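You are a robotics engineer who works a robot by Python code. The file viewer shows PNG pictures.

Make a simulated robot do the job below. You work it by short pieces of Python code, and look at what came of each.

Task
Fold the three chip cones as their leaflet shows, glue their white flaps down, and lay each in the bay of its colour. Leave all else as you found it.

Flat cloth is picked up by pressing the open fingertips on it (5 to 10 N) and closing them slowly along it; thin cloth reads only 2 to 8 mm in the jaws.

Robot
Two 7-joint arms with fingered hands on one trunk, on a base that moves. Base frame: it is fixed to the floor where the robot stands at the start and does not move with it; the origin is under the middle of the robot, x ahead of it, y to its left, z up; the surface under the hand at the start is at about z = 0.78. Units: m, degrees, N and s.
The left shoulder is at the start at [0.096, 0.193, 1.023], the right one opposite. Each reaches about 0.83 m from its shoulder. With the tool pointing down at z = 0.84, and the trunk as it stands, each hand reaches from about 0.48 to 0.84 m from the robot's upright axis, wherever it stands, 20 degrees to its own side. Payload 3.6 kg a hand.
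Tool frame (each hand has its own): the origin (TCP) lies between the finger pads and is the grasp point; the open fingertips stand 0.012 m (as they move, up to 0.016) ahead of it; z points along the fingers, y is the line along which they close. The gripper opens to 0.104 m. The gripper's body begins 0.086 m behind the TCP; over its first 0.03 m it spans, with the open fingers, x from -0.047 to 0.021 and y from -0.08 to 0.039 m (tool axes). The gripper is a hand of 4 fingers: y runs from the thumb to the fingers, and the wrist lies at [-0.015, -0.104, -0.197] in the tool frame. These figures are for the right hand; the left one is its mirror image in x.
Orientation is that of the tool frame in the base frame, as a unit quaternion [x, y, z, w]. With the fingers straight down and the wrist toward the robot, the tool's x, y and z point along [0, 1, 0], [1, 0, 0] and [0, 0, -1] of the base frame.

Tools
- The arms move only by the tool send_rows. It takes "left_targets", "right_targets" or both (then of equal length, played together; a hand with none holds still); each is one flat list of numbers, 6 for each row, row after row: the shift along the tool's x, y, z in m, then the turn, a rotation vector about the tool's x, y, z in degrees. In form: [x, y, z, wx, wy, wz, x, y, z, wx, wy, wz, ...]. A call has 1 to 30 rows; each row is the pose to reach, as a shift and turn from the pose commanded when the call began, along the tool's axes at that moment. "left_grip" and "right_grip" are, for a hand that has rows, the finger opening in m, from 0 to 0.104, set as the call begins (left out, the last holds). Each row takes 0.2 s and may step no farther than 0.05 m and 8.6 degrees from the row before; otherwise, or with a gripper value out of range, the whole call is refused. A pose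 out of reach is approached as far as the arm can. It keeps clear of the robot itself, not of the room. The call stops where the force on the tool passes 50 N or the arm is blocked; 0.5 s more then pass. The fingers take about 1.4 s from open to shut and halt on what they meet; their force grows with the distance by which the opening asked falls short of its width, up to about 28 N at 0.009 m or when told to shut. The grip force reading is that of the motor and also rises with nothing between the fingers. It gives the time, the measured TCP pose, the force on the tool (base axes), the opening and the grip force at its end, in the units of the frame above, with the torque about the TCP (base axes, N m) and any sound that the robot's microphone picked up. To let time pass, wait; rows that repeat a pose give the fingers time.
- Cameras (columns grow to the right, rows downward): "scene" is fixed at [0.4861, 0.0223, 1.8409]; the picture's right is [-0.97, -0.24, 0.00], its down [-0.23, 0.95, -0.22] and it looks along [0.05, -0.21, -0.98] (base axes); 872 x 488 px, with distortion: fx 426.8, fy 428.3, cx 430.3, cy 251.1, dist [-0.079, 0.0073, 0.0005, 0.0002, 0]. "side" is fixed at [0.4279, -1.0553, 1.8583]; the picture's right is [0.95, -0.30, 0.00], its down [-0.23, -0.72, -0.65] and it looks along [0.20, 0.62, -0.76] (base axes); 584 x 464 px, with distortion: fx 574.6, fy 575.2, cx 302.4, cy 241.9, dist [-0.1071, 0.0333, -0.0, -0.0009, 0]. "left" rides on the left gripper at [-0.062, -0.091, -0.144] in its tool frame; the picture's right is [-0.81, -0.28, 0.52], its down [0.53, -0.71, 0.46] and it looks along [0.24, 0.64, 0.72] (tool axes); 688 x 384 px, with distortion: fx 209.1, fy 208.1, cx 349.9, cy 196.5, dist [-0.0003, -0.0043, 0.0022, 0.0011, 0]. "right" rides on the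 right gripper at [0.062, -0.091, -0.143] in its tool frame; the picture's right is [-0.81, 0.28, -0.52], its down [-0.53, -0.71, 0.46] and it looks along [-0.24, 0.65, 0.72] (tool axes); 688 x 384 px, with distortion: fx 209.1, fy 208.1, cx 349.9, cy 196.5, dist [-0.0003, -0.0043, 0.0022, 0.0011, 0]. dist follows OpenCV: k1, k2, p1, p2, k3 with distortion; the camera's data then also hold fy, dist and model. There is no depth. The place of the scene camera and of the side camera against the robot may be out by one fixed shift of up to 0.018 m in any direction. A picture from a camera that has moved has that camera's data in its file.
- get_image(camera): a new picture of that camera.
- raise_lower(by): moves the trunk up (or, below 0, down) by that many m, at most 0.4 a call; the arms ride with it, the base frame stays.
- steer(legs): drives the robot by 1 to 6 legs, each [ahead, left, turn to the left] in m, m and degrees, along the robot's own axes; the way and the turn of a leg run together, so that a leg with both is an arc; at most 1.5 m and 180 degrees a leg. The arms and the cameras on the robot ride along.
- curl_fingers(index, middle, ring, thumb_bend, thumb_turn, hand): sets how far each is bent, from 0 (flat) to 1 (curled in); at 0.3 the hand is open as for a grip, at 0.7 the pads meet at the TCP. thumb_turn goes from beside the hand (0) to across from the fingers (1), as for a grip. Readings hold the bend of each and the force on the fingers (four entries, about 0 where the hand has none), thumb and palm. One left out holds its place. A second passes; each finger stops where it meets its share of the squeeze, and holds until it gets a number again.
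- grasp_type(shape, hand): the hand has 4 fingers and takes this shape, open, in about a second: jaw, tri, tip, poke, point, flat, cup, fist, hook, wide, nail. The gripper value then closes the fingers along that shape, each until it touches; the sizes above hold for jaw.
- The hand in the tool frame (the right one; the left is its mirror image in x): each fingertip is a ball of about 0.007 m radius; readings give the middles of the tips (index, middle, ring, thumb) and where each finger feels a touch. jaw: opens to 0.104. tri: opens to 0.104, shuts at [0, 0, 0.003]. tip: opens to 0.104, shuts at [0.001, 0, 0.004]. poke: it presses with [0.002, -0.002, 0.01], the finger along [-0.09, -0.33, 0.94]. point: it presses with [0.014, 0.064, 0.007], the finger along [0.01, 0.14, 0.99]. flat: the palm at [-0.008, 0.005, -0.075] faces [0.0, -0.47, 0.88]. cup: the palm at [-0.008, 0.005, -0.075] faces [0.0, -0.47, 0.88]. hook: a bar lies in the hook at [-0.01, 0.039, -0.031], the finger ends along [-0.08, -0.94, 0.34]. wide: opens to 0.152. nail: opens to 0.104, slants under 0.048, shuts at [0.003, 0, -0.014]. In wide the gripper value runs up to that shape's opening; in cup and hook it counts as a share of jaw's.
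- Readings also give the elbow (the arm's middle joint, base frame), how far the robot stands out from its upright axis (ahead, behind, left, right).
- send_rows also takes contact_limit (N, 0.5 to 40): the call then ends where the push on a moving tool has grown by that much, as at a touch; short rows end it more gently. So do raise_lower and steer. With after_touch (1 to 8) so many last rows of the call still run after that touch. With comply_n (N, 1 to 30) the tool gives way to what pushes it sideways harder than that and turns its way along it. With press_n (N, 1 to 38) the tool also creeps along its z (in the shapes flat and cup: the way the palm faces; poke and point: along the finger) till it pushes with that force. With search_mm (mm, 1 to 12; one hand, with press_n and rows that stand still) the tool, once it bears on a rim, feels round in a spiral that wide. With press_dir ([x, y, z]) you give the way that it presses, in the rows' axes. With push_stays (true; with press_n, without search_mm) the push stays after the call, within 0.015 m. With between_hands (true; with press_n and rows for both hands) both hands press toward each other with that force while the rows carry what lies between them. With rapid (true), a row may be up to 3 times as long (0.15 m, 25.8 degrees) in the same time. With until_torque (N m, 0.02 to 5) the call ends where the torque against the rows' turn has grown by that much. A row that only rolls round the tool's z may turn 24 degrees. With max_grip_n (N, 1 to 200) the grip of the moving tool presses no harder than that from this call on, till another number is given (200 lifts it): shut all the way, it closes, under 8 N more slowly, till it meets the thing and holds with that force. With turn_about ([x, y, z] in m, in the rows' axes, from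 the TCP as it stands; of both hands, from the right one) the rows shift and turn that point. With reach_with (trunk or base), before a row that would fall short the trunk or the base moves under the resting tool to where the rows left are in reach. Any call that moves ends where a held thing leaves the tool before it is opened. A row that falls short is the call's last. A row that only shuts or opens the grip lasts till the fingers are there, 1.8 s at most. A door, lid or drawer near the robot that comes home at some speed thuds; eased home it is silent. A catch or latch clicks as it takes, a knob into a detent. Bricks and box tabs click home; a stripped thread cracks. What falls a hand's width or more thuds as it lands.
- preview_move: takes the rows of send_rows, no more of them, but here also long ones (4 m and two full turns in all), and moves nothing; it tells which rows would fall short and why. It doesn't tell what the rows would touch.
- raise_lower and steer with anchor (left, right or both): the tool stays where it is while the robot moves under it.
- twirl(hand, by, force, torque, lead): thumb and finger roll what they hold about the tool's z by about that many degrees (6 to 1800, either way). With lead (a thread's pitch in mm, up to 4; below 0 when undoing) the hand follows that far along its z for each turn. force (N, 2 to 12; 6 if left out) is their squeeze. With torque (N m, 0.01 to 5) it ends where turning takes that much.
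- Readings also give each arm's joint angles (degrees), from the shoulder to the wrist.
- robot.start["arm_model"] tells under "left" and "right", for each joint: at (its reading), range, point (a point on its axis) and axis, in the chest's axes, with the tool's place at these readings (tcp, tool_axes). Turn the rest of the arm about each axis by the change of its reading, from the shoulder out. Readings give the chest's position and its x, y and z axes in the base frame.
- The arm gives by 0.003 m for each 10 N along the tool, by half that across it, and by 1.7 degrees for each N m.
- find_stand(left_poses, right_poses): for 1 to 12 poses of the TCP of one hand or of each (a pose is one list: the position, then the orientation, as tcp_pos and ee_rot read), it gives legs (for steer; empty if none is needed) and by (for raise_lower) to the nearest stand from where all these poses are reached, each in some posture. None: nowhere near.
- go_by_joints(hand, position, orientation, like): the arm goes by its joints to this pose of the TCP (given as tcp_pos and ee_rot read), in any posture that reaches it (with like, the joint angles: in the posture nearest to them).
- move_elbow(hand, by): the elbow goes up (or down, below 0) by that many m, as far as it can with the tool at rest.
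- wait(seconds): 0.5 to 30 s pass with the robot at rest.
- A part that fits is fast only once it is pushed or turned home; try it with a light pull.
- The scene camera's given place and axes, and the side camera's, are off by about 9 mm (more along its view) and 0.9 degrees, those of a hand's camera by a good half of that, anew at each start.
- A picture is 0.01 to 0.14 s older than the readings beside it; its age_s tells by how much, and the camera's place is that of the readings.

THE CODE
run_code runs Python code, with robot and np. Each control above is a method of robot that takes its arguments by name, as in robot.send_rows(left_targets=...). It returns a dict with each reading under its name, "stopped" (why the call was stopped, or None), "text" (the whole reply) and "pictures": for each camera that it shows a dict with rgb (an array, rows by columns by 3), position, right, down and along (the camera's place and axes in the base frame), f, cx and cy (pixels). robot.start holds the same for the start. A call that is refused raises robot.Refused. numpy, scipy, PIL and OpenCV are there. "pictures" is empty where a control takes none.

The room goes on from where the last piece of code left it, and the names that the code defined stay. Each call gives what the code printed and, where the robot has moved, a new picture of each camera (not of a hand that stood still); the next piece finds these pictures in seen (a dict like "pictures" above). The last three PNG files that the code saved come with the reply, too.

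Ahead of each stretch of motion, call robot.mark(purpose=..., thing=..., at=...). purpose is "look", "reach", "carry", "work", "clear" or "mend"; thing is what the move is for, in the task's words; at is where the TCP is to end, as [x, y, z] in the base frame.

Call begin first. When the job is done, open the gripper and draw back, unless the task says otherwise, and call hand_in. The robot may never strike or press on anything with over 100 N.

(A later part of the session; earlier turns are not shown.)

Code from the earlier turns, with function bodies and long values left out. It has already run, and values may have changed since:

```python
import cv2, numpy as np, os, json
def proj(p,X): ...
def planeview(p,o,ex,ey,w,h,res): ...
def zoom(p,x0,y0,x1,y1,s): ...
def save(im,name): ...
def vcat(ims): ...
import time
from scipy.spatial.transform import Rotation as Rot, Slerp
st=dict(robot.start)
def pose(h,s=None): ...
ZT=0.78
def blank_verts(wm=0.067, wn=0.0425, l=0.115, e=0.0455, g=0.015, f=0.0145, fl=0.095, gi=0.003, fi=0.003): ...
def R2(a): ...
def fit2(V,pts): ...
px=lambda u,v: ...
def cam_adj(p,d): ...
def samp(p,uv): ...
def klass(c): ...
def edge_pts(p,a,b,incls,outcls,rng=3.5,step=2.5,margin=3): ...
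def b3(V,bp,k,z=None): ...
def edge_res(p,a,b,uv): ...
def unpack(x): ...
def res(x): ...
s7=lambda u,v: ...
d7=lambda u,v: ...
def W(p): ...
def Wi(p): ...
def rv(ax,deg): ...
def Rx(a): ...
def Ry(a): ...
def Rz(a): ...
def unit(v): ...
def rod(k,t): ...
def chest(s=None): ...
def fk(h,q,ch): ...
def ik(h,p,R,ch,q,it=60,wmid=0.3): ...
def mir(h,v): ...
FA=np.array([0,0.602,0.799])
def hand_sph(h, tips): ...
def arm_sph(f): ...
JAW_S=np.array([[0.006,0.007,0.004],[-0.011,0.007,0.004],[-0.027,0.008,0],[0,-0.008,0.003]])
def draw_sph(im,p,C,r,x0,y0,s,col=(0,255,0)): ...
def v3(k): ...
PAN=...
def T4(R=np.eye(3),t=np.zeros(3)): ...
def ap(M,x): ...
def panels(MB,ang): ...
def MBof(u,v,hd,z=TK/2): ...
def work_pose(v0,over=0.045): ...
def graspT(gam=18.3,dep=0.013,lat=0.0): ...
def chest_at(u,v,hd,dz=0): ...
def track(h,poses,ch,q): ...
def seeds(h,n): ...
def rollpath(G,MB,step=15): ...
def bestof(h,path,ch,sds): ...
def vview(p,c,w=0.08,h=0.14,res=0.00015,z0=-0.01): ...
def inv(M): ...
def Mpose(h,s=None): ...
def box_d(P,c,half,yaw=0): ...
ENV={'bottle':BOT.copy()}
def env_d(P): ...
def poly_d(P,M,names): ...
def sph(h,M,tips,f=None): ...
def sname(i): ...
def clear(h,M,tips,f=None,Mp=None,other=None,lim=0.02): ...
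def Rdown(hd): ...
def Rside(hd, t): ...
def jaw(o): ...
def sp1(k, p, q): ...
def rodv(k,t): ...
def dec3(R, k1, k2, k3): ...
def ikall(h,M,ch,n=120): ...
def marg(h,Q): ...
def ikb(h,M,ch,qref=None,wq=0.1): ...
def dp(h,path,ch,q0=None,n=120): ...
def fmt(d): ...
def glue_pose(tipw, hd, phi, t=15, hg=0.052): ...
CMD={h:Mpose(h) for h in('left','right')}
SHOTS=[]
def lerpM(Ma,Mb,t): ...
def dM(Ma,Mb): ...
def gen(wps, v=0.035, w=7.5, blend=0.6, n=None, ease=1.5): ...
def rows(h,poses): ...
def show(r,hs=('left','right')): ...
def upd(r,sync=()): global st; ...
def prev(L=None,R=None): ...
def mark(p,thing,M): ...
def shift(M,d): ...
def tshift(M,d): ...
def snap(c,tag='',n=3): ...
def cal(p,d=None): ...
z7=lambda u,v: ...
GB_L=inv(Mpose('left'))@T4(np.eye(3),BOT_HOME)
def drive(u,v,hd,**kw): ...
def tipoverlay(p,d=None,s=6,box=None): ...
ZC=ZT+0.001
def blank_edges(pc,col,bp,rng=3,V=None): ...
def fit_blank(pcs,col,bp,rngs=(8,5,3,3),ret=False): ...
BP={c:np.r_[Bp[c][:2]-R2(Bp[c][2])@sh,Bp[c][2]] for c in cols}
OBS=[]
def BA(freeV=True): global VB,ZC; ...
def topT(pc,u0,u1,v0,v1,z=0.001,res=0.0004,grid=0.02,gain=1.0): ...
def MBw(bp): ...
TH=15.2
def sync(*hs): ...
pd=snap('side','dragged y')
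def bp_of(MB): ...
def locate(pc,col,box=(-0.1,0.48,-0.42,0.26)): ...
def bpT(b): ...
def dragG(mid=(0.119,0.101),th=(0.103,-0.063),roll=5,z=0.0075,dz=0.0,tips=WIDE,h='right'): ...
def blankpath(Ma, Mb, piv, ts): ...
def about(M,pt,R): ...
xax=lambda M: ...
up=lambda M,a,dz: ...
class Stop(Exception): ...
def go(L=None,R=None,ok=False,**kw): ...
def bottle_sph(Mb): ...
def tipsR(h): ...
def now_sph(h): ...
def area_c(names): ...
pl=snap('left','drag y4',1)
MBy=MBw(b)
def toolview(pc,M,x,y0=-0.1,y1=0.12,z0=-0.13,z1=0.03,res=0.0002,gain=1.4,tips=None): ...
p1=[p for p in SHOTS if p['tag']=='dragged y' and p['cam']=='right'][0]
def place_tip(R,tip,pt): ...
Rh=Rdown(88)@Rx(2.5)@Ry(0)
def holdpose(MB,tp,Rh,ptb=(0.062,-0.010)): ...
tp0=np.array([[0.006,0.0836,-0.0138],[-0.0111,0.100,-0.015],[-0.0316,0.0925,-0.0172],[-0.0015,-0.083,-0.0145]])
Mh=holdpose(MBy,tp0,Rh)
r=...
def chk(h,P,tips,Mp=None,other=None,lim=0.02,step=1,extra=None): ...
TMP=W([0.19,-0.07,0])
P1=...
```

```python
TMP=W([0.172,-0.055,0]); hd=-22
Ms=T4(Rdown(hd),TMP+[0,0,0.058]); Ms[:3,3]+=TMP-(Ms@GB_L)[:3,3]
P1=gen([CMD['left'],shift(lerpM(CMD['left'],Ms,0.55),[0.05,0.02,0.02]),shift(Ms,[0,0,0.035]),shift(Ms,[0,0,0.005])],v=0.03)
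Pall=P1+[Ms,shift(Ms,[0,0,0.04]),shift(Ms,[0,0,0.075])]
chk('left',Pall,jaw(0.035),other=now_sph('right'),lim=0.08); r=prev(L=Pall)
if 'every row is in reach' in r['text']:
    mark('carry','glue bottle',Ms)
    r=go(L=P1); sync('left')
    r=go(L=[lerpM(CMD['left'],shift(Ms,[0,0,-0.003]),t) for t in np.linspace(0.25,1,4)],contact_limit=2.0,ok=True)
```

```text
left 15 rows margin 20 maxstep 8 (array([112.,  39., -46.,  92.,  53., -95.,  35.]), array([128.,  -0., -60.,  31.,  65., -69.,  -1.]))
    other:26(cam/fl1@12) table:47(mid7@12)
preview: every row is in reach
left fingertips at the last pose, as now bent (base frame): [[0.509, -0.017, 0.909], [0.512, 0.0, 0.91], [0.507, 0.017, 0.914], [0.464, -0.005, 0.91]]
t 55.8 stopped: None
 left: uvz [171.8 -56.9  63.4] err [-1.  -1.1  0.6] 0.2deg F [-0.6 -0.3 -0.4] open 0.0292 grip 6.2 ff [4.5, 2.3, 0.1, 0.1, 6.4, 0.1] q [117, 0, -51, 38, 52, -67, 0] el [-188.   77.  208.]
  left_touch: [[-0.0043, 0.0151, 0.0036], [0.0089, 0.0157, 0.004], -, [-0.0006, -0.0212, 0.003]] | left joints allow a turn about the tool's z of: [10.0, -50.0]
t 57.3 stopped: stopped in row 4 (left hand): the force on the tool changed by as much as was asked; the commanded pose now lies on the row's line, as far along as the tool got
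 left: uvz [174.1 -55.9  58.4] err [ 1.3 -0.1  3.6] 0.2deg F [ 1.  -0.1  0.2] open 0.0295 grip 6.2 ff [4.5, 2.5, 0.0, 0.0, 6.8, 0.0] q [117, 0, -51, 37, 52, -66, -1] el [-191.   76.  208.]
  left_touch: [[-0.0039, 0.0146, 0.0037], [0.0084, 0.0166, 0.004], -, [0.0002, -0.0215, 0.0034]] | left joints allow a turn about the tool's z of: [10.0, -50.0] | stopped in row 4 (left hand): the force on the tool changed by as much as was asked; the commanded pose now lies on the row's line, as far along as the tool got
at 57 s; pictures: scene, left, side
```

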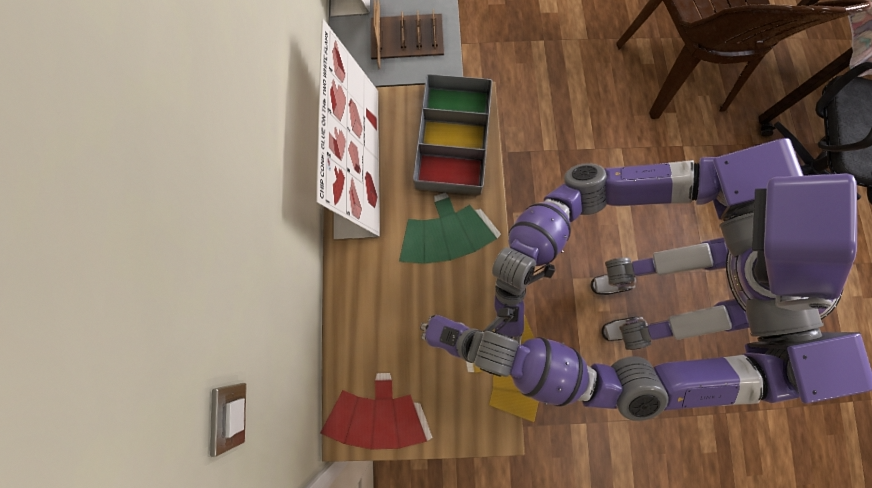

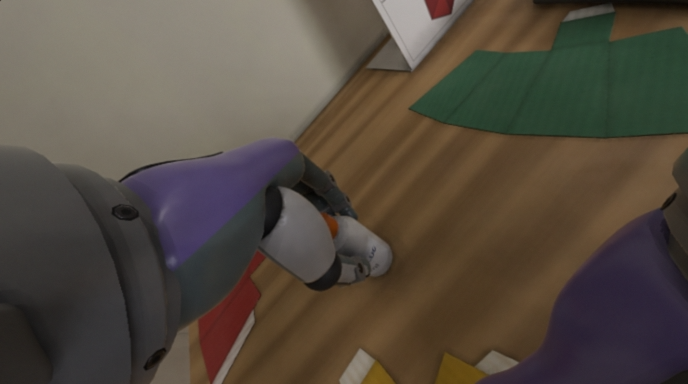

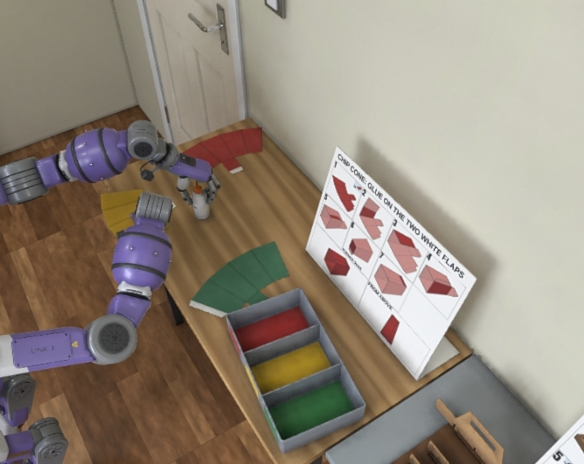

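```python
Mb=Mpose('left')@GB_L; ENV['bottle']=np.r_[Mb[:2,3],ZT]; BYAW=np.degrees(np.arctan2(Mb[1,0],Mb[0,0])); print('bottle',Wi(ENV['bottle']),'yaw from home',BYAW)
pl=snap('left','bottle down',1); pr_=snap('right','hold y',2); ps=snap('scene','hold y',1)
b,E=fit_blank([cal(pr_),cal(ps),cal(pl)],'yellow',bp_of(MBy),ret=True); print(bpT(b),sum(len(e[3]) for e in E)); MBy=MBw(b)
def graspT(gam=15,dep=0.012,lat=0.0):
    m=(v3('M3')+v3('M4'))/2; axs=unit((v3('N3')+v3('N4'))/2-m); side=np.cross([0,0,1],axs)
    z=Rz(gam)@axs; y=np.array([0,0,-1.]); return T4(np.c_[np.cross(y,z),y,z],m+dep*axs+lat*side)
GT=graspT(15,0.012,0.0); Mp=MBy@GT
print('pinch',Wi(Mp[:3,3]),'tips on blank',ap(GT,mir('left',JAW_S)).round(4))
Mpre=tshift(Mp,[0,0,-0.04])
sync('left'); M0=CMD['left']; Mup=shift(M0,[-0.003,0.002,0.078])
def rollmid(Ma,Mb,t,sign):
    # orientation between Ma and Mb going the chosen way round the flange axis
    ax=Ma[:3,:3]@FA; rvv=Rot.from_matrix(Mb[:3,:3]@Ma[:3,:3].T).as_rotvec(); a=np.linalg.norm(rvv); k=rvv/a
    if np.sign(k@ax)!=sign: k=-k; a=2*np.pi-a
    return Rot.from_rotvec(k*a*t).as_matrix()@Ma[:3,:3]
wp=[M0,Mup]+[T4(rollmid(M0,Mpre,t,-1),W(p)) for t,p in[(0.12,[0.12,0.03,0.15]),(0.4,[0.03,0.12,0.135]),(0.72,[-0.055,0.15,0.08]),(0.93,[-0.085,0.145,0.02])]]+[Mpre]
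P1=gen(wp,v=0.035,w=8)
Q=chk('left',P1,[jaw(0.066)]*8+[jaw(0.04)]*(len(P1)-8),Mp=panels(MBy,{}),other=now_sph('right'),lim=0.05); print(Q[::3].round())
PR=rollpath(GT,MBy)
r=prev(L=P1[::3]+[Mpre,Mp]+PR)
```

```text
bottle [ 0.17330252 -0.05492037  0.        ] yaw from home -6.808851564217903
[-51.5   9.6   6.9] 159
pinch [-0.0277377   0.13564782  0.00075   ] tips on blank [[ 0.0436  0.1276 -0.007 ]
 [ 0.0409  0.1108 -0.007 ]
 [ 0.0345  0.0957 -0.008 ]
 [ 0.0416  0.1219  0.008 ]]
left 29 rows margin 6 maxstep 10 (array([118.,   0., -52.,  37.,  54., -67.,  -1.]), array([ 37., -12.,  16., 136.,  12., -85., 154.]))
    bottle:11(palm@0) other:31(cam/wrist@0) T:26(mid7@28) C:27(ring7@28)
[[118.   0. -52.  37.  54. -67.  -1.]
 [121.   8. -47.  48.  55. -77.   8.]
 [108.  22. -35.  73.  56. -84.  30.]
 [ 97.  32. -26.  88.  59. -84.  52.]
 [ 82.  36. -13. 101.  58. -84.  72.]
 [ 67.  31.   2. 113.  53. -87.  90.]
 [ 54.  24.  12. 124.  46. -89. 108.]
 [ 45.  16.  17. 132.  39. -89. 126.]
 [ 39.   2.  19. 137.  27. -89. 138.]
 [ 37. -12.  17. 136.  13. -86. 151.]]
preview: every row is in reach
left fingertips at the last pose, as now bent (base frame): [[0.282, -0.001, 0.861], [0.28, 0.016, 0.86], [0.273, 0.031, 0.855], [0.271, 0.002, 0.815]]
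at 57 s; pictures: scene, side
```

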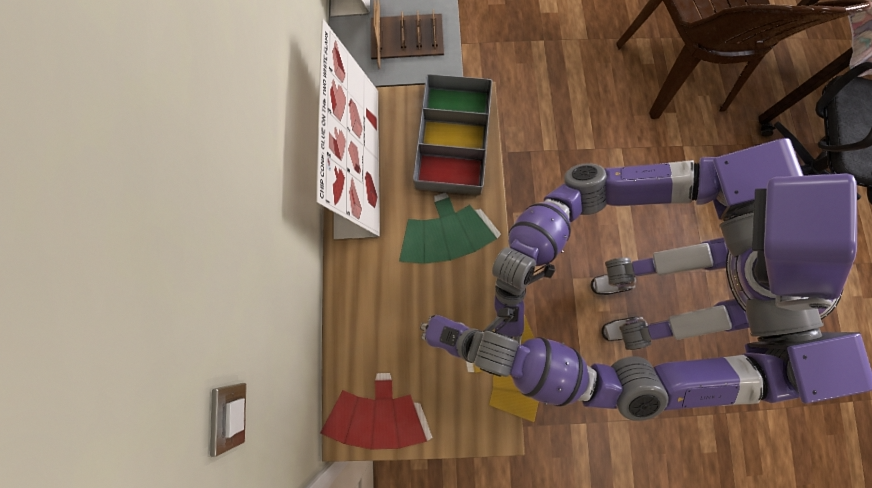

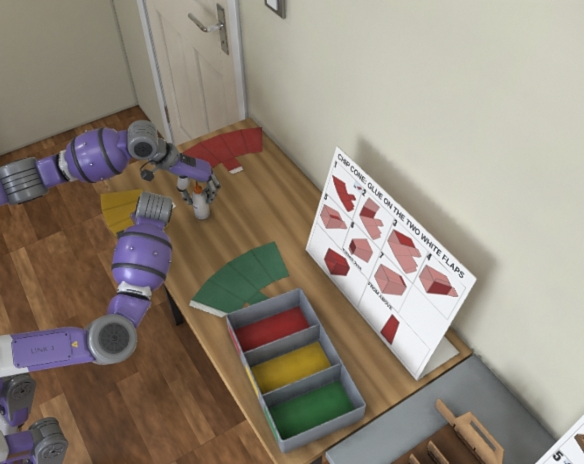

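```python
mark('clear','glue bottle',Mup)
r=go(L=[M0]*2+P1[:6],left_grip=0.066,quiet=True)
mark('reach','yellow chip cone',Mp)
r=go(L=P1[6:],left_grip=0.036)
pl=snap('left','pre pinch y',2); pr_=snap('right','pre pinch y',2); ps=snap('scene','pre pinch y',1); pd=snap('side','pre pinch y',1)
for pcs in ([ps],[pr_],[pl],[pd],[ps,pr_,pl,pd]):
    b,E=fit_blank([cal(p) for p in pcs],'yellow',bp_of(MBy),ret=True); print(pcs[0]['cam'],sum(len(e[3]) for e in E),bpT(b))
```

```text
t 65.4 stopped: None
 left: uvz [-68.6 136.9   0.5] err [-0.8 -0.2 -0.3] 0.5deg F [ 1.3  0.6 -0.7] open 0.0353 grip 0.0 ff [0.0, 0.1, 0.1, 0.0, 0.0, 0.0] q [34, 0, 9, 135, 16, -82, 167] el [-488.   64.  -73.]
  left joints allow a turn about the tool's z of: [350.0, -50.0]
scene 79 [-48.5   8.1   7.4]
right 108 [-51.9   9.4   7.4]
left 55 [-48.2   5.3   6.7]
side 22 [-50.8   7.9   6.5]
scene 261 [-51.1   9.8   6.6]
at 65 s; pictures: scene, left, side
```

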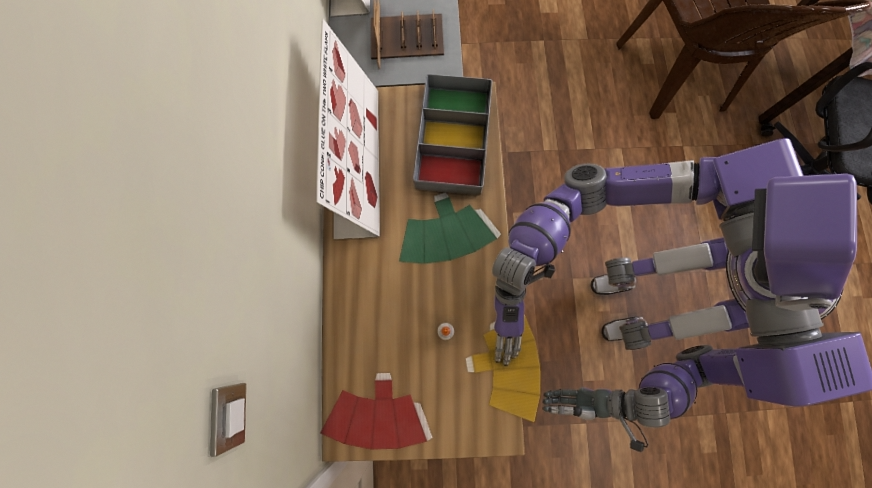

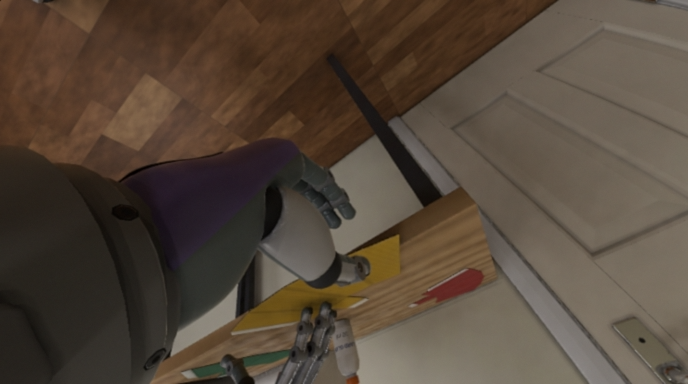

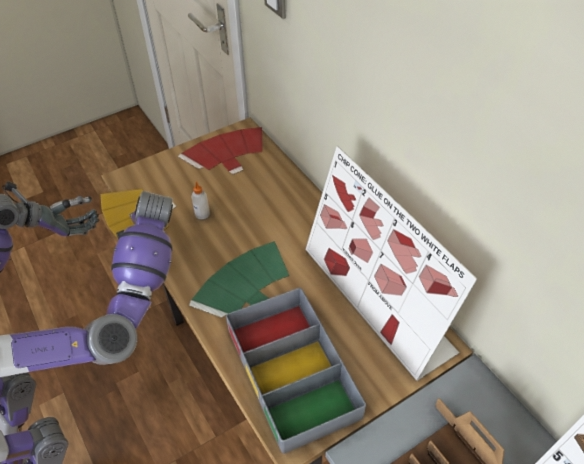

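```python
def overlay(p,Mp,box=None,s=4,gain=1.3,tips=True,rot=0):
    pc=cal(p); box=box or (0,0,p['rgb'].shape[1],p['rgb'].shape[0]); im=np.clip(zoom(p,*box,s)*gain,0,255).astype(np.uint8)
    if Mp:
      for k in PAN:
        V=[v3(i) for i in PAN[k]]; pts=np.vstack([np.linspace(V[i],V[(i+1)%4],6) for i in range(4)]); uv=(proj(pc,ap(Mp[k],pts))-box[:2]+.5)*s
        if uv.min()>-2e4: cv2.polylines(im,[(uv*4).astype(np.int32)],True,(0,255,255),1,cv2.LINE_AA,2)
    if tips:
        for h in('left','right'): draw_sph(im,pc,ap(Mpose(h),st[h+'_fingertips']),[0.007]*4,box[0],box[1],s)
    return np.rot90(im,rot)
BP['y_work']=b.copy(); tag2key={'pre drag y':'yellow','dragged y':'y1','drag y2':'y2','drag y3':'y3','drag y4':'y4','bottle down':'y_work','hold y':'y_work','pre pinch y':'y_work'}
def bpW(u,v,h): return np.r_[W([u/1e3,v/1e3,0])[:2],h+TH]
BP.update(y1=bpW(78.6,38,-74.8),y2=bpW(64.8,49.7,-65.4),y3=bpW(6.2,49.2,-34.1),y4=bpW(-49,14.5,5.6))
def addobs(i,key,col):
    b,E=fit_blank([cal(SHOTS[i])],col,BP[key],rngs=(5,3,3),ret=True); n=sum(len(e[3]) for e in E)
    if n>25 and np.abs((b-BP[key])*[1e3,1e3,2]).max()<9: OBS.append((i,key,[e[1:] for e in E])); return n
for i,p in enumerate(SHOTS):
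    if p['tag'] in tag2key:
        n=addobs(i,tag2key[p['tag']],'yellow'); n2=n3=None
        if p['cam'] in('left','right'): n2=addobs(i,'green','green'); n3=addobs(i,'red','red')
        print(i,p['cam'],p['tag'],n,n2,n3)
t0=time.time();BA();print(time.time()-t0,{k:bpT(v) for k,v in BP.items()})
MBy=MBw(BP['y_work']); MBy[2,3]=ZC
save(overlay(pl,panels(MBy,{}),(200,140,520,384),5,1.6,rot=2),'a.png'); save(overlay(pr_,panels(MBy,{}),(200,0,480,280),5),'b.png')
```

```text
9 right pre drag y 213 60 101
10 right dragged y 161 None None
11 scene dragged y 65 None None
12 left dragged y 121 None 86
13 side dragged y 52 None None
14 right drag y2 215 None 82
15 scene drag y2 73 None None
16 right drag y3 193 None 55
17 scene drag y3 53 None None
18 right drag y4 198 None None
19 scene drag y4 40 None None
20 left drag y4 190 None 85
21 left bottle down 55 178 82
22 right hold y 110 None None
23 scene hold y 37 None None
24 left pre pinch y 53 35 None
25 right pre pinch y 108 None None
26 scene pre pinch y 80 None None
27 side pre pinch y None None None
rms 0.3624430879932477 z 0.7810365258137031
right [-3.1  2.2  1. ] [ 0.05 -0.22 -0.22]
left [0.4 3.4 1.1] [ 0.4  -0.09 -0.42]
side [-2.8  0.5  1.4] [ 0.08 -0.19  0.03]
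scene [ 9.4 -1.8  1.4] [ 1.14 -1.09 -0.57]
shot noise {2: ([0.1, -0.1, -0.7], [0.13, 0.1, 0.08]), 3: ([-0.3, -0.1, -0.4], [0.04, -0.02, 0.03]), 4: ([-0.4, 0.1, -0.4], [-0.04, 0.06, -0.05]), 5: ([0.3, 0.2, 0.0], [-0.02, -0.04, 0.07]), 6: ([-1.6, 1.0, 0.3], [-0.12, 0.02, -0.17]), 9: ([0.1, 0.5, 1.4], [-0.06, -0.02, 0.09]), 10: ([-0.5, 0.7, -0.1], [0.02, 0.07, 0.07]), 12: ([0.1, 0.1, 0.3], [0.03, -0.05, -0.01]), 14: ([-0.2, -0.3, 0.1], [0.0, 0.02, -0.03]), 16: ([-0.2, 0.1, 0.6], [-0.0, 0.07, 0.01]), 18: ([0.3, -0.0, -0.0], [0.0, -0.03, -0.12]), 20: ([0.7, 0.1, -0.2], [0.02, -0.07, 0.03]), 21: ([-0.3, -1.3, 0.4], [0.12, 0.03, 0.04]), 22: ([1.1, -0.4, -0.2], [-0.0, -0.05, -0.1]), 24: ([-0.2, 0.7, -0.3], [-0.02, 0.12, 0.12]), 25: ([1.2, -0.3, -0.2], [-0.02, -0.05, -0.07])}
59.990477085113525 {'yellow': array([ 80.9, -26.6, -83.1]), 'green': array([ 121. , -236.8,  -73.1]), 'red': array([326.2, 217.1, -89.7]), 'y_work': array([-50. ,   8.1,   7.2]), 'y1': array([ 79.2,  38.1, -75. ]), 'y2': array([ 64.1,  48.8, -65.5]), 'y3': array([  6.1,  49.5, -34.4]), 'y4': array([-48.2,  14.1,   5.3])}
at 65 s; pictures: a.png, b.png
```

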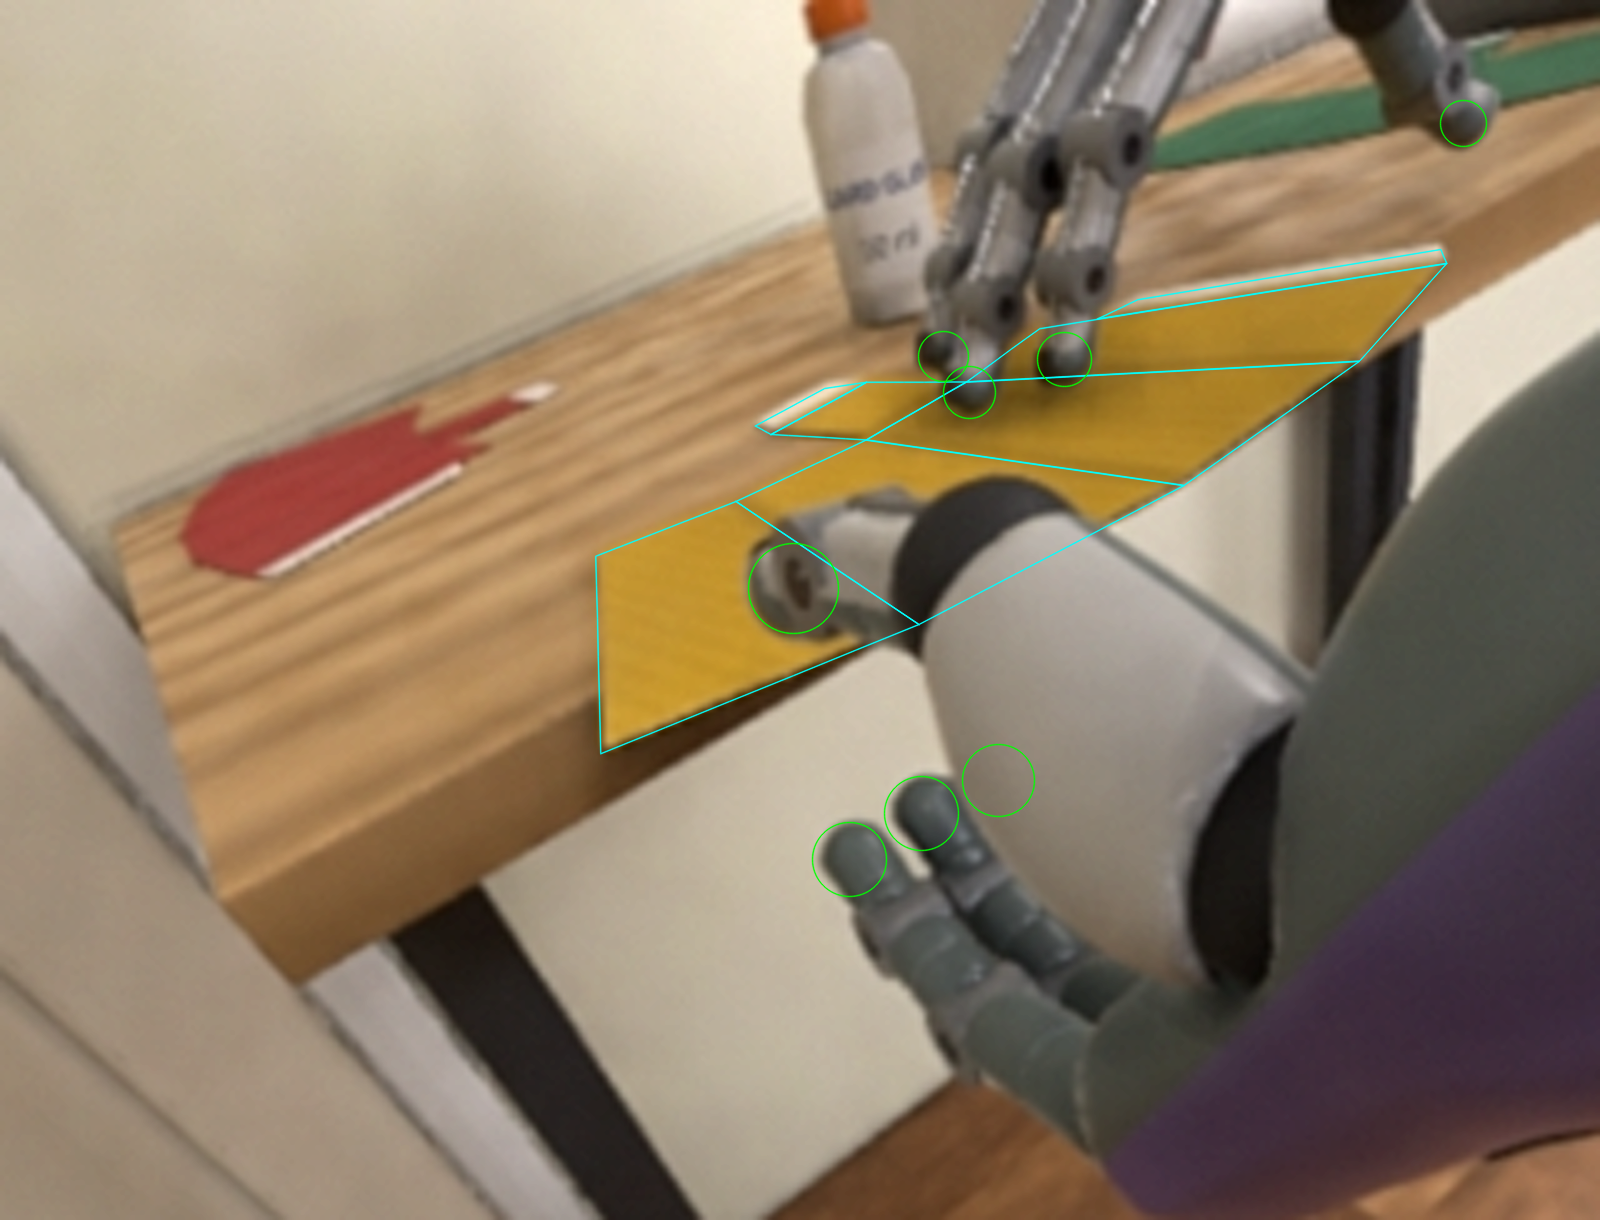

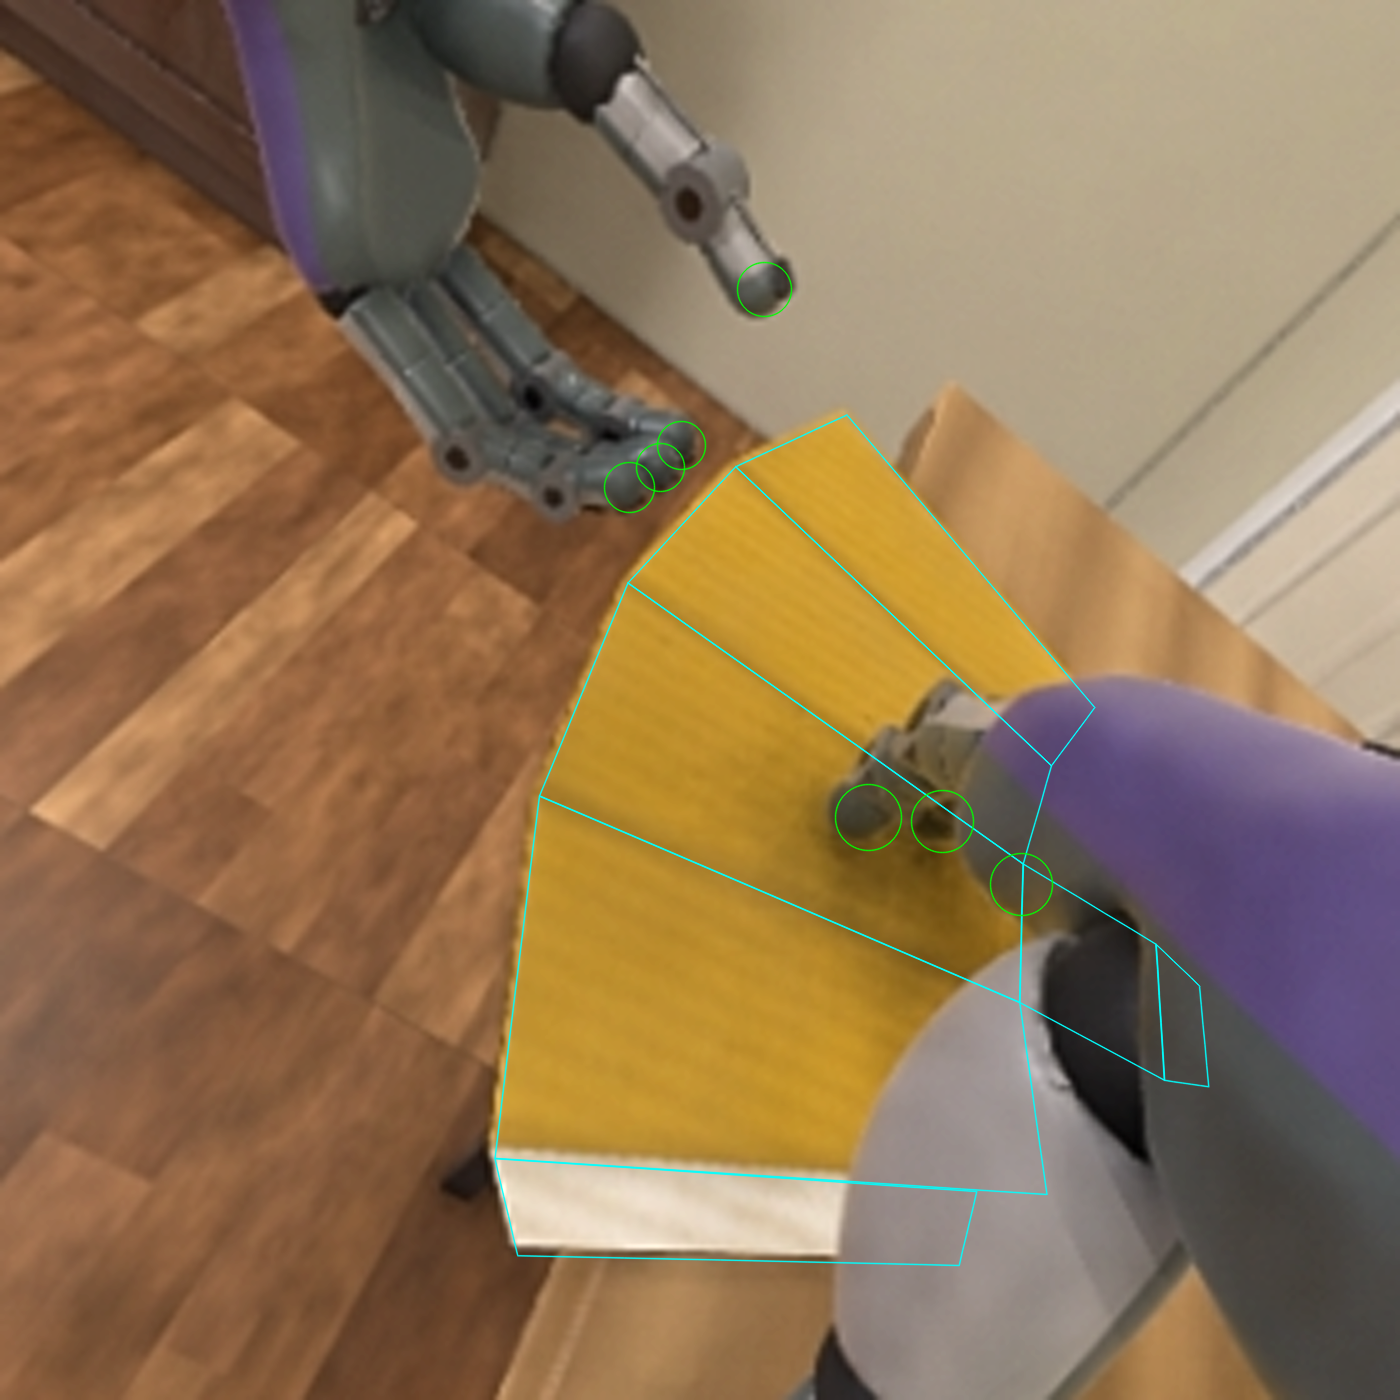

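```python
TK=0.0012; MBy[2,3]=ZC-TK/2
sync()
Mh=holdpose(MBy,tp0,Rh,(0.063,-0.0135)); Mt=shift(Mh,[0,0,0.003])
mark('work','yellow chip cone',Mh)
r=go(R=[lerpM(CMD['right'],Mt,0.6),Mt]+[Mt]*4,press_n=4,push_stays=True)
Mp=MBy@GT
mark('reach','yellow chip cone',Mp)
sync('left'); r=go(L=gen([CMD['left'],Mp],v=0.012,ease=1.5),quiet=True)
r=go(L=[Mp],left_grip=0.0,max_grip_n=12); show(r,['right']); print(r['left_fingertips'])
pr_=snap('right','pinch y',1)
save(overlay(pr_,panels(MBy,{}),(250,0,450,200),7),'b.png')
```

```text
t 67.1 stopped: None
 right: uvz [ 17.1 -81.8  -2.9] err [-0.1 -0.1 -3.2] 0.8deg F [-0.1  1.6  5. ] open 0.1501 grip 2.4 ff [0.0, 3.7, 0.0, 0.1, 0.0, 0.1] q [98, 19, -48, 77, 76, -82, -38] el [-174. -371.  115.]
  left_mean force: [-0.25, 0.05, 0.12] | right_mean force: [0.02, 0.58, 2.98] | right_still pressing with: 4 | right_touch: [-, [-0.0112, 0.1001, -0.0065], -, -] | right joints allow a turn about the tool's z of: [110.0, -50.0]
t 70.3 stopped: None
 left: uvz [-26.7 134.   -1.1] err [ 0.1 -0.3 -1.5] 0.2deg F [0.5 0.1 0.2] open 0.0001 grip 11.9 ff [7.0, 1.1, 2.2, 0.1, 11.0, 0.0] q [41, -1, 7, 128, 12, -81, 167] el [-448.   65.  -65.]
  left_mean force: [0.06, 0.06, 0.14] | left_touch: [[-0.0053, -0.0008, 0.0044], [0.0112, -0.0006, 0.0032], [0.0285, -0.0018, 0.0], [0.0008, -0.0024, 0.0029]] | right_mean force: [-0.15, 0.15, 4.07] | right_still pressing with: 4 | right_touch: [-, [-0.0112, 0.1002, -0.0084], -, -] | left joints allow a turn about the tool's z of: [350.0, -60.0]
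t 70.3 stopped: None
 right: uvz [ 18.2 -81.3  -3.9] err [ 1.1  0.5 -1. ] 0.2deg F [-0.4 -0.9  5.3] open 0.1504 grip 2.2 ff [0.2, 4.8, 0.0, 0.1, 0.0, 0.0] q [98, 19, -48, 77, 76, -82, -38] el [-174. -371.  115.]
  left_mean force: [0.06, 0.06, 0.14] | left_touch: [[-0.0053, -0.0008, 0.0044], [0.0112, -0.0006, 0.0032], [0.0285, -0.0018, 0.0], [0.0008, -0.0024, 0.0029]] | right_mean force: [-0.15, 0.15, 4.07] | right_still pressing with: 4 | right_touch: [-, [-0.0112, 0.1002, -0.0084], -, -] | left joints allow a turn about the tool's z of: [350.0, -60.0]
[[-0.0056, 0.0039, 0.0042], [0.0109, 0.0047, 0.0026], [0.0278, 0.0033, -0.0003], [0.0, -0.0083, 0.0034]]
at 70 s; pictures: scene, right, left, side, b.png
```

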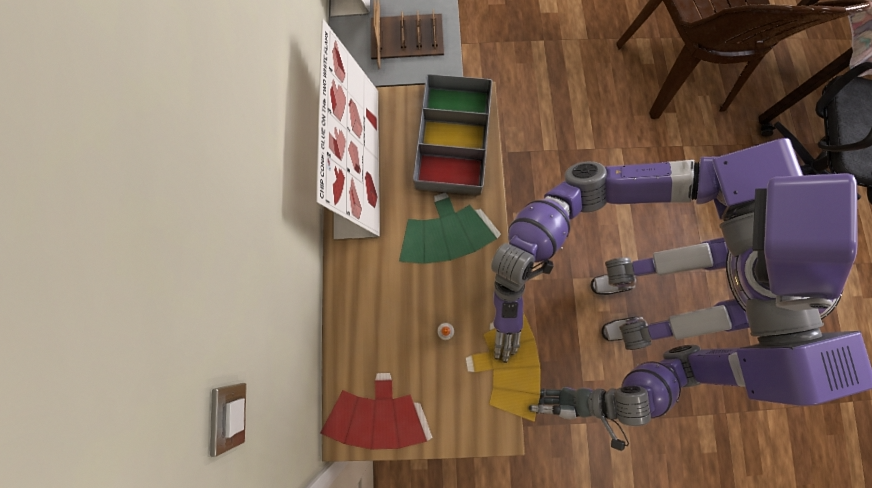

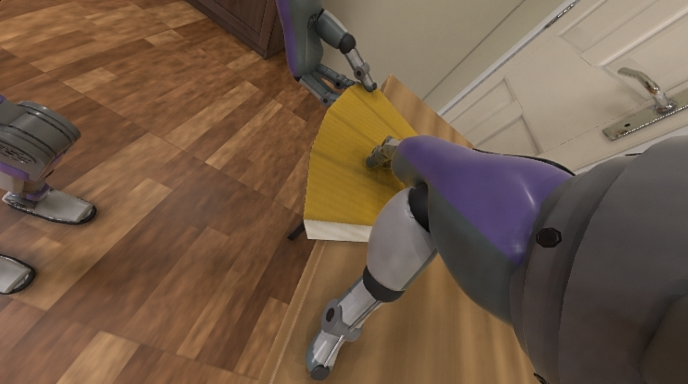

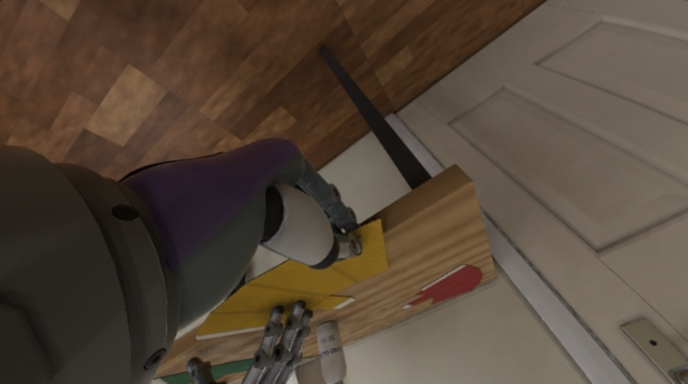

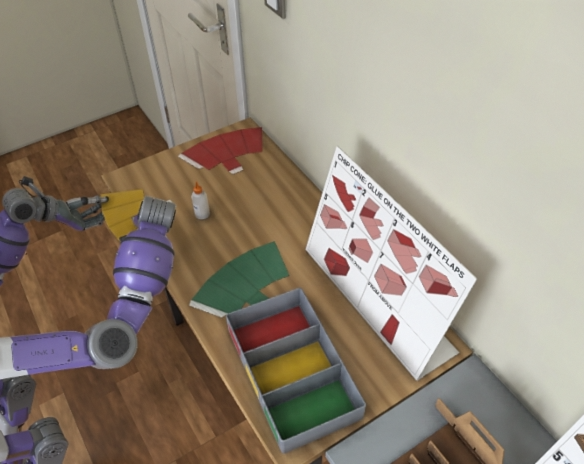

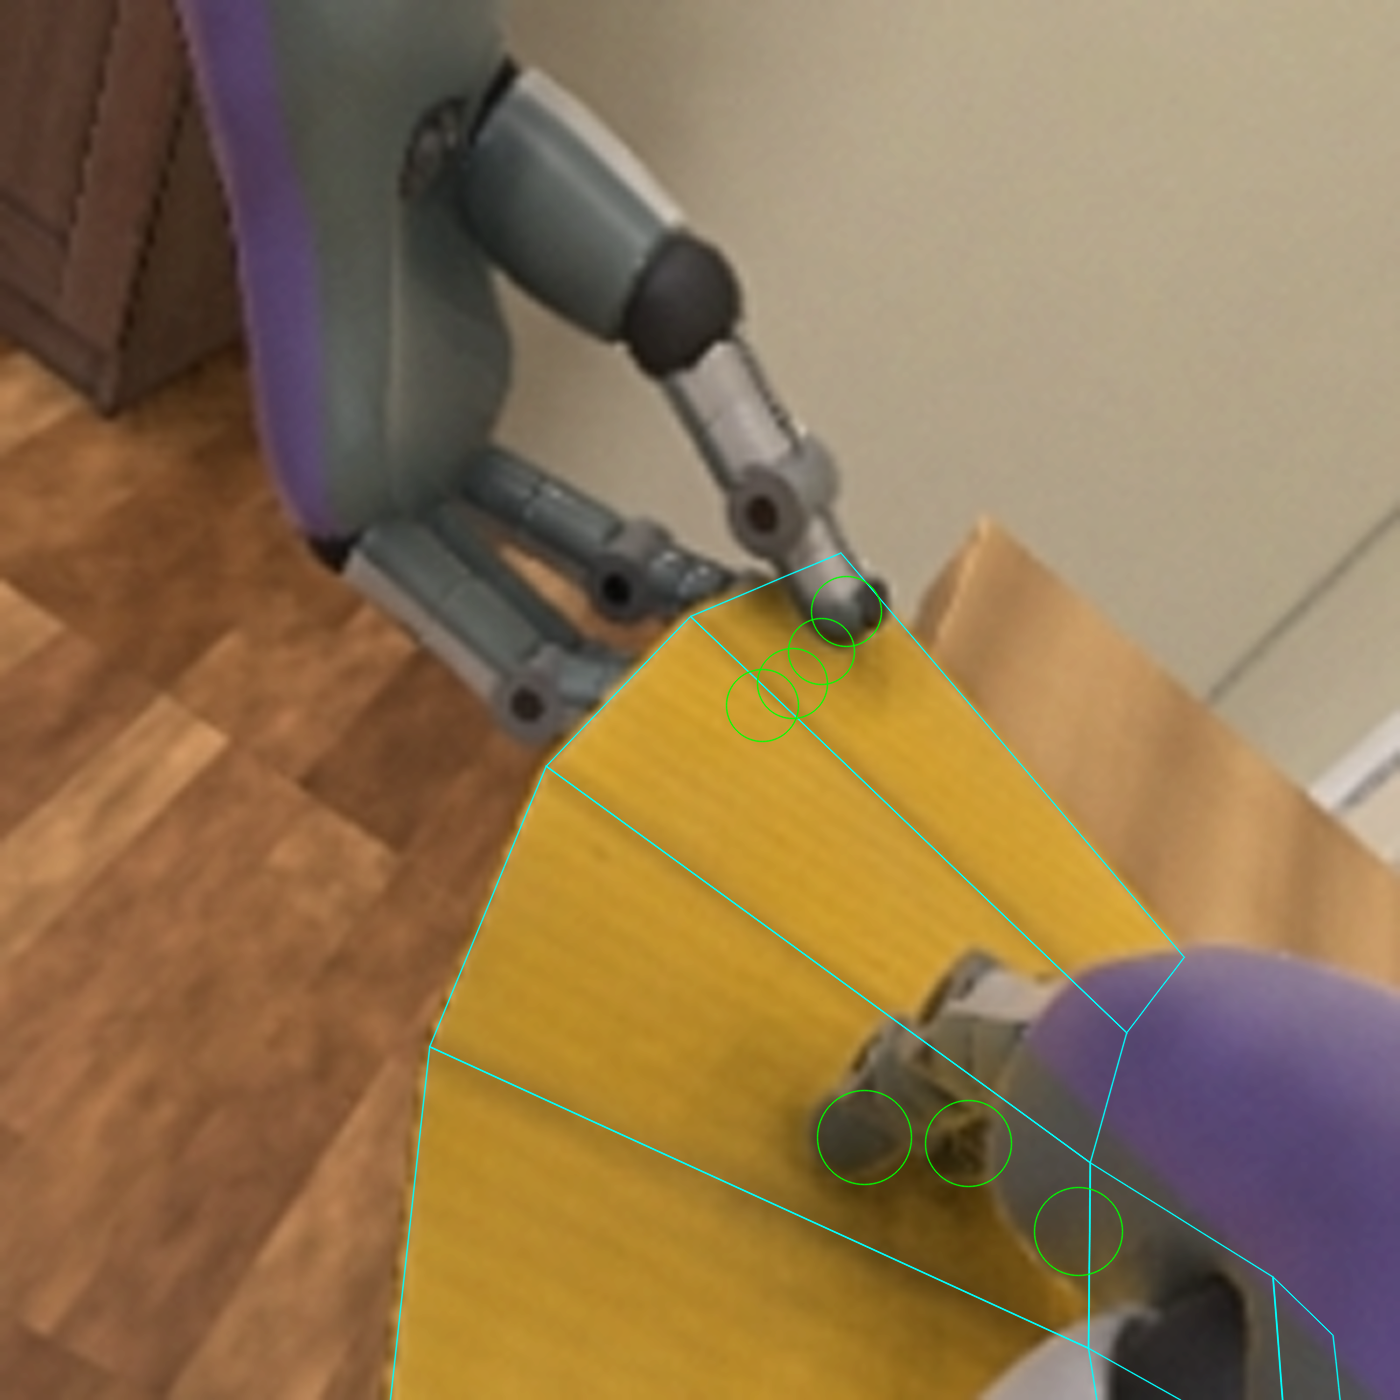

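```python
sync('left'); GTm=inv(MBy)@CMD['left']; GTm=T4(GT[:3,:3],GTm[:3,3]) if dM(GTm,GT)[1]<0.6 else GTm
def Lfold(MB,c,t,dz=0.0): return shift(panels(MB,dict(C=c,T=t))['T']@GTm,[0,0,dz])
def ease(a,b,n,e=1.5):
    k=np.arange(n)+0.5; sp=np.minimum(1,np.minimum(k,n-k)/e); return a+(b-a)*np.cumsum(sp)/sp.sum()
PC=[Lfold(MBy,c,0,0.001*c/90) for c in ease(0,50,10)]
chk('left',PC+[Lfold(MBy,c,0) for c in(60,70,80,90)]+[Lfold(MBy,90,t) for t in range(10,91,10)],JAW_S,other=now_sph('right'),lim=0.04)
mark('work','yellow chip cone',Lfold(MBy,90,0))
r=go(L=PC); show(r,['right']); print(r['left_wrist_torque'],r['left_fingertips'])
pr_=snap('right','C50',1); pl=snap('left','C50',1)
save(overlay(pr_,panels(MBy,dict(C=50)),(250,0,500,260),5),'b.png'); save(overlay(pl,panels(MBy,dict(C=50)),(150,120,480,384),4,1.6),'a.png')
```

```text
left 23 rows margin 10 maxstep 9 (array([ 42.,  -5.,   9., 128.,   9., -82., 162.]), array([ 48.,  39., -46., 119., -88., -42., 114.]))
    table:16(idx7@0) other:34(idx7/idx3@22)
t 72.6 stopped: None
 left: uvz [-26.8 102.2  72. ] err [-0.5  0.1  1.1] 0.3deg F [ 0.3  0.  -0.9] open 0.0001 grip 11.8 ff [7.8, 1.6, 1.9, 0.0, 10.7, 0.0] q [47, 6, -21, 131, -32, -87, 156] el [-422.   96.  -58.]
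  left_touch: [[-0.0052, -0.0005, 0.0053], [0.0105, -0.0017, 0.0039], [0.0273, -0.002, 0.0005], [0.0007, -0.0025, 0.0032]] | right_still pressing with: 4 | right_touch: [[0.007, 0.0841, -0.0078], [-0.0114, 0.0982, -0.0077], -, -] | left joints allow a turn about the tool's z of: [360.0, -80.0]
t 72.6 stopped: None
 right: uvz [ 18.1 -81.2  -3.9] err [ 1.   0.7 -1. ] 0.3deg F [-0.6  1.   3.3] open 0.15 grip 1.9 ff [0.5, 3.0, 0.0, 0.0, 0.0, 0.0] q [98, 19, -48, 77, 76, -82, -38] el [-174. -371.  115.]
  left_touch: [[-0.0052, -0.0005, 0.0053], [0.0105, -0.0017, 0.0039], [0.0273, -0.002, 0.0005], [0.0007, -0.0025, 0.0032]] | right_still pressing with: 4 | right_touch: [[0.007, 0.0841, -0.0078], [-0.0114, 0.0982, -0.0077], -, -] | left joints allow a turn about the tool's z of: [360.0, -80.0]
[0.02, 0.0, -0.01] [[-0.0067, 0.0031, 0.005], [0.0109, 0.0047, 0.0026], [0.0272, 0.0042, 0.0004], [0.0, -0.0083, 0.0034]]
at 73 s; pictures: scene, left, side, b.png, a.png
```

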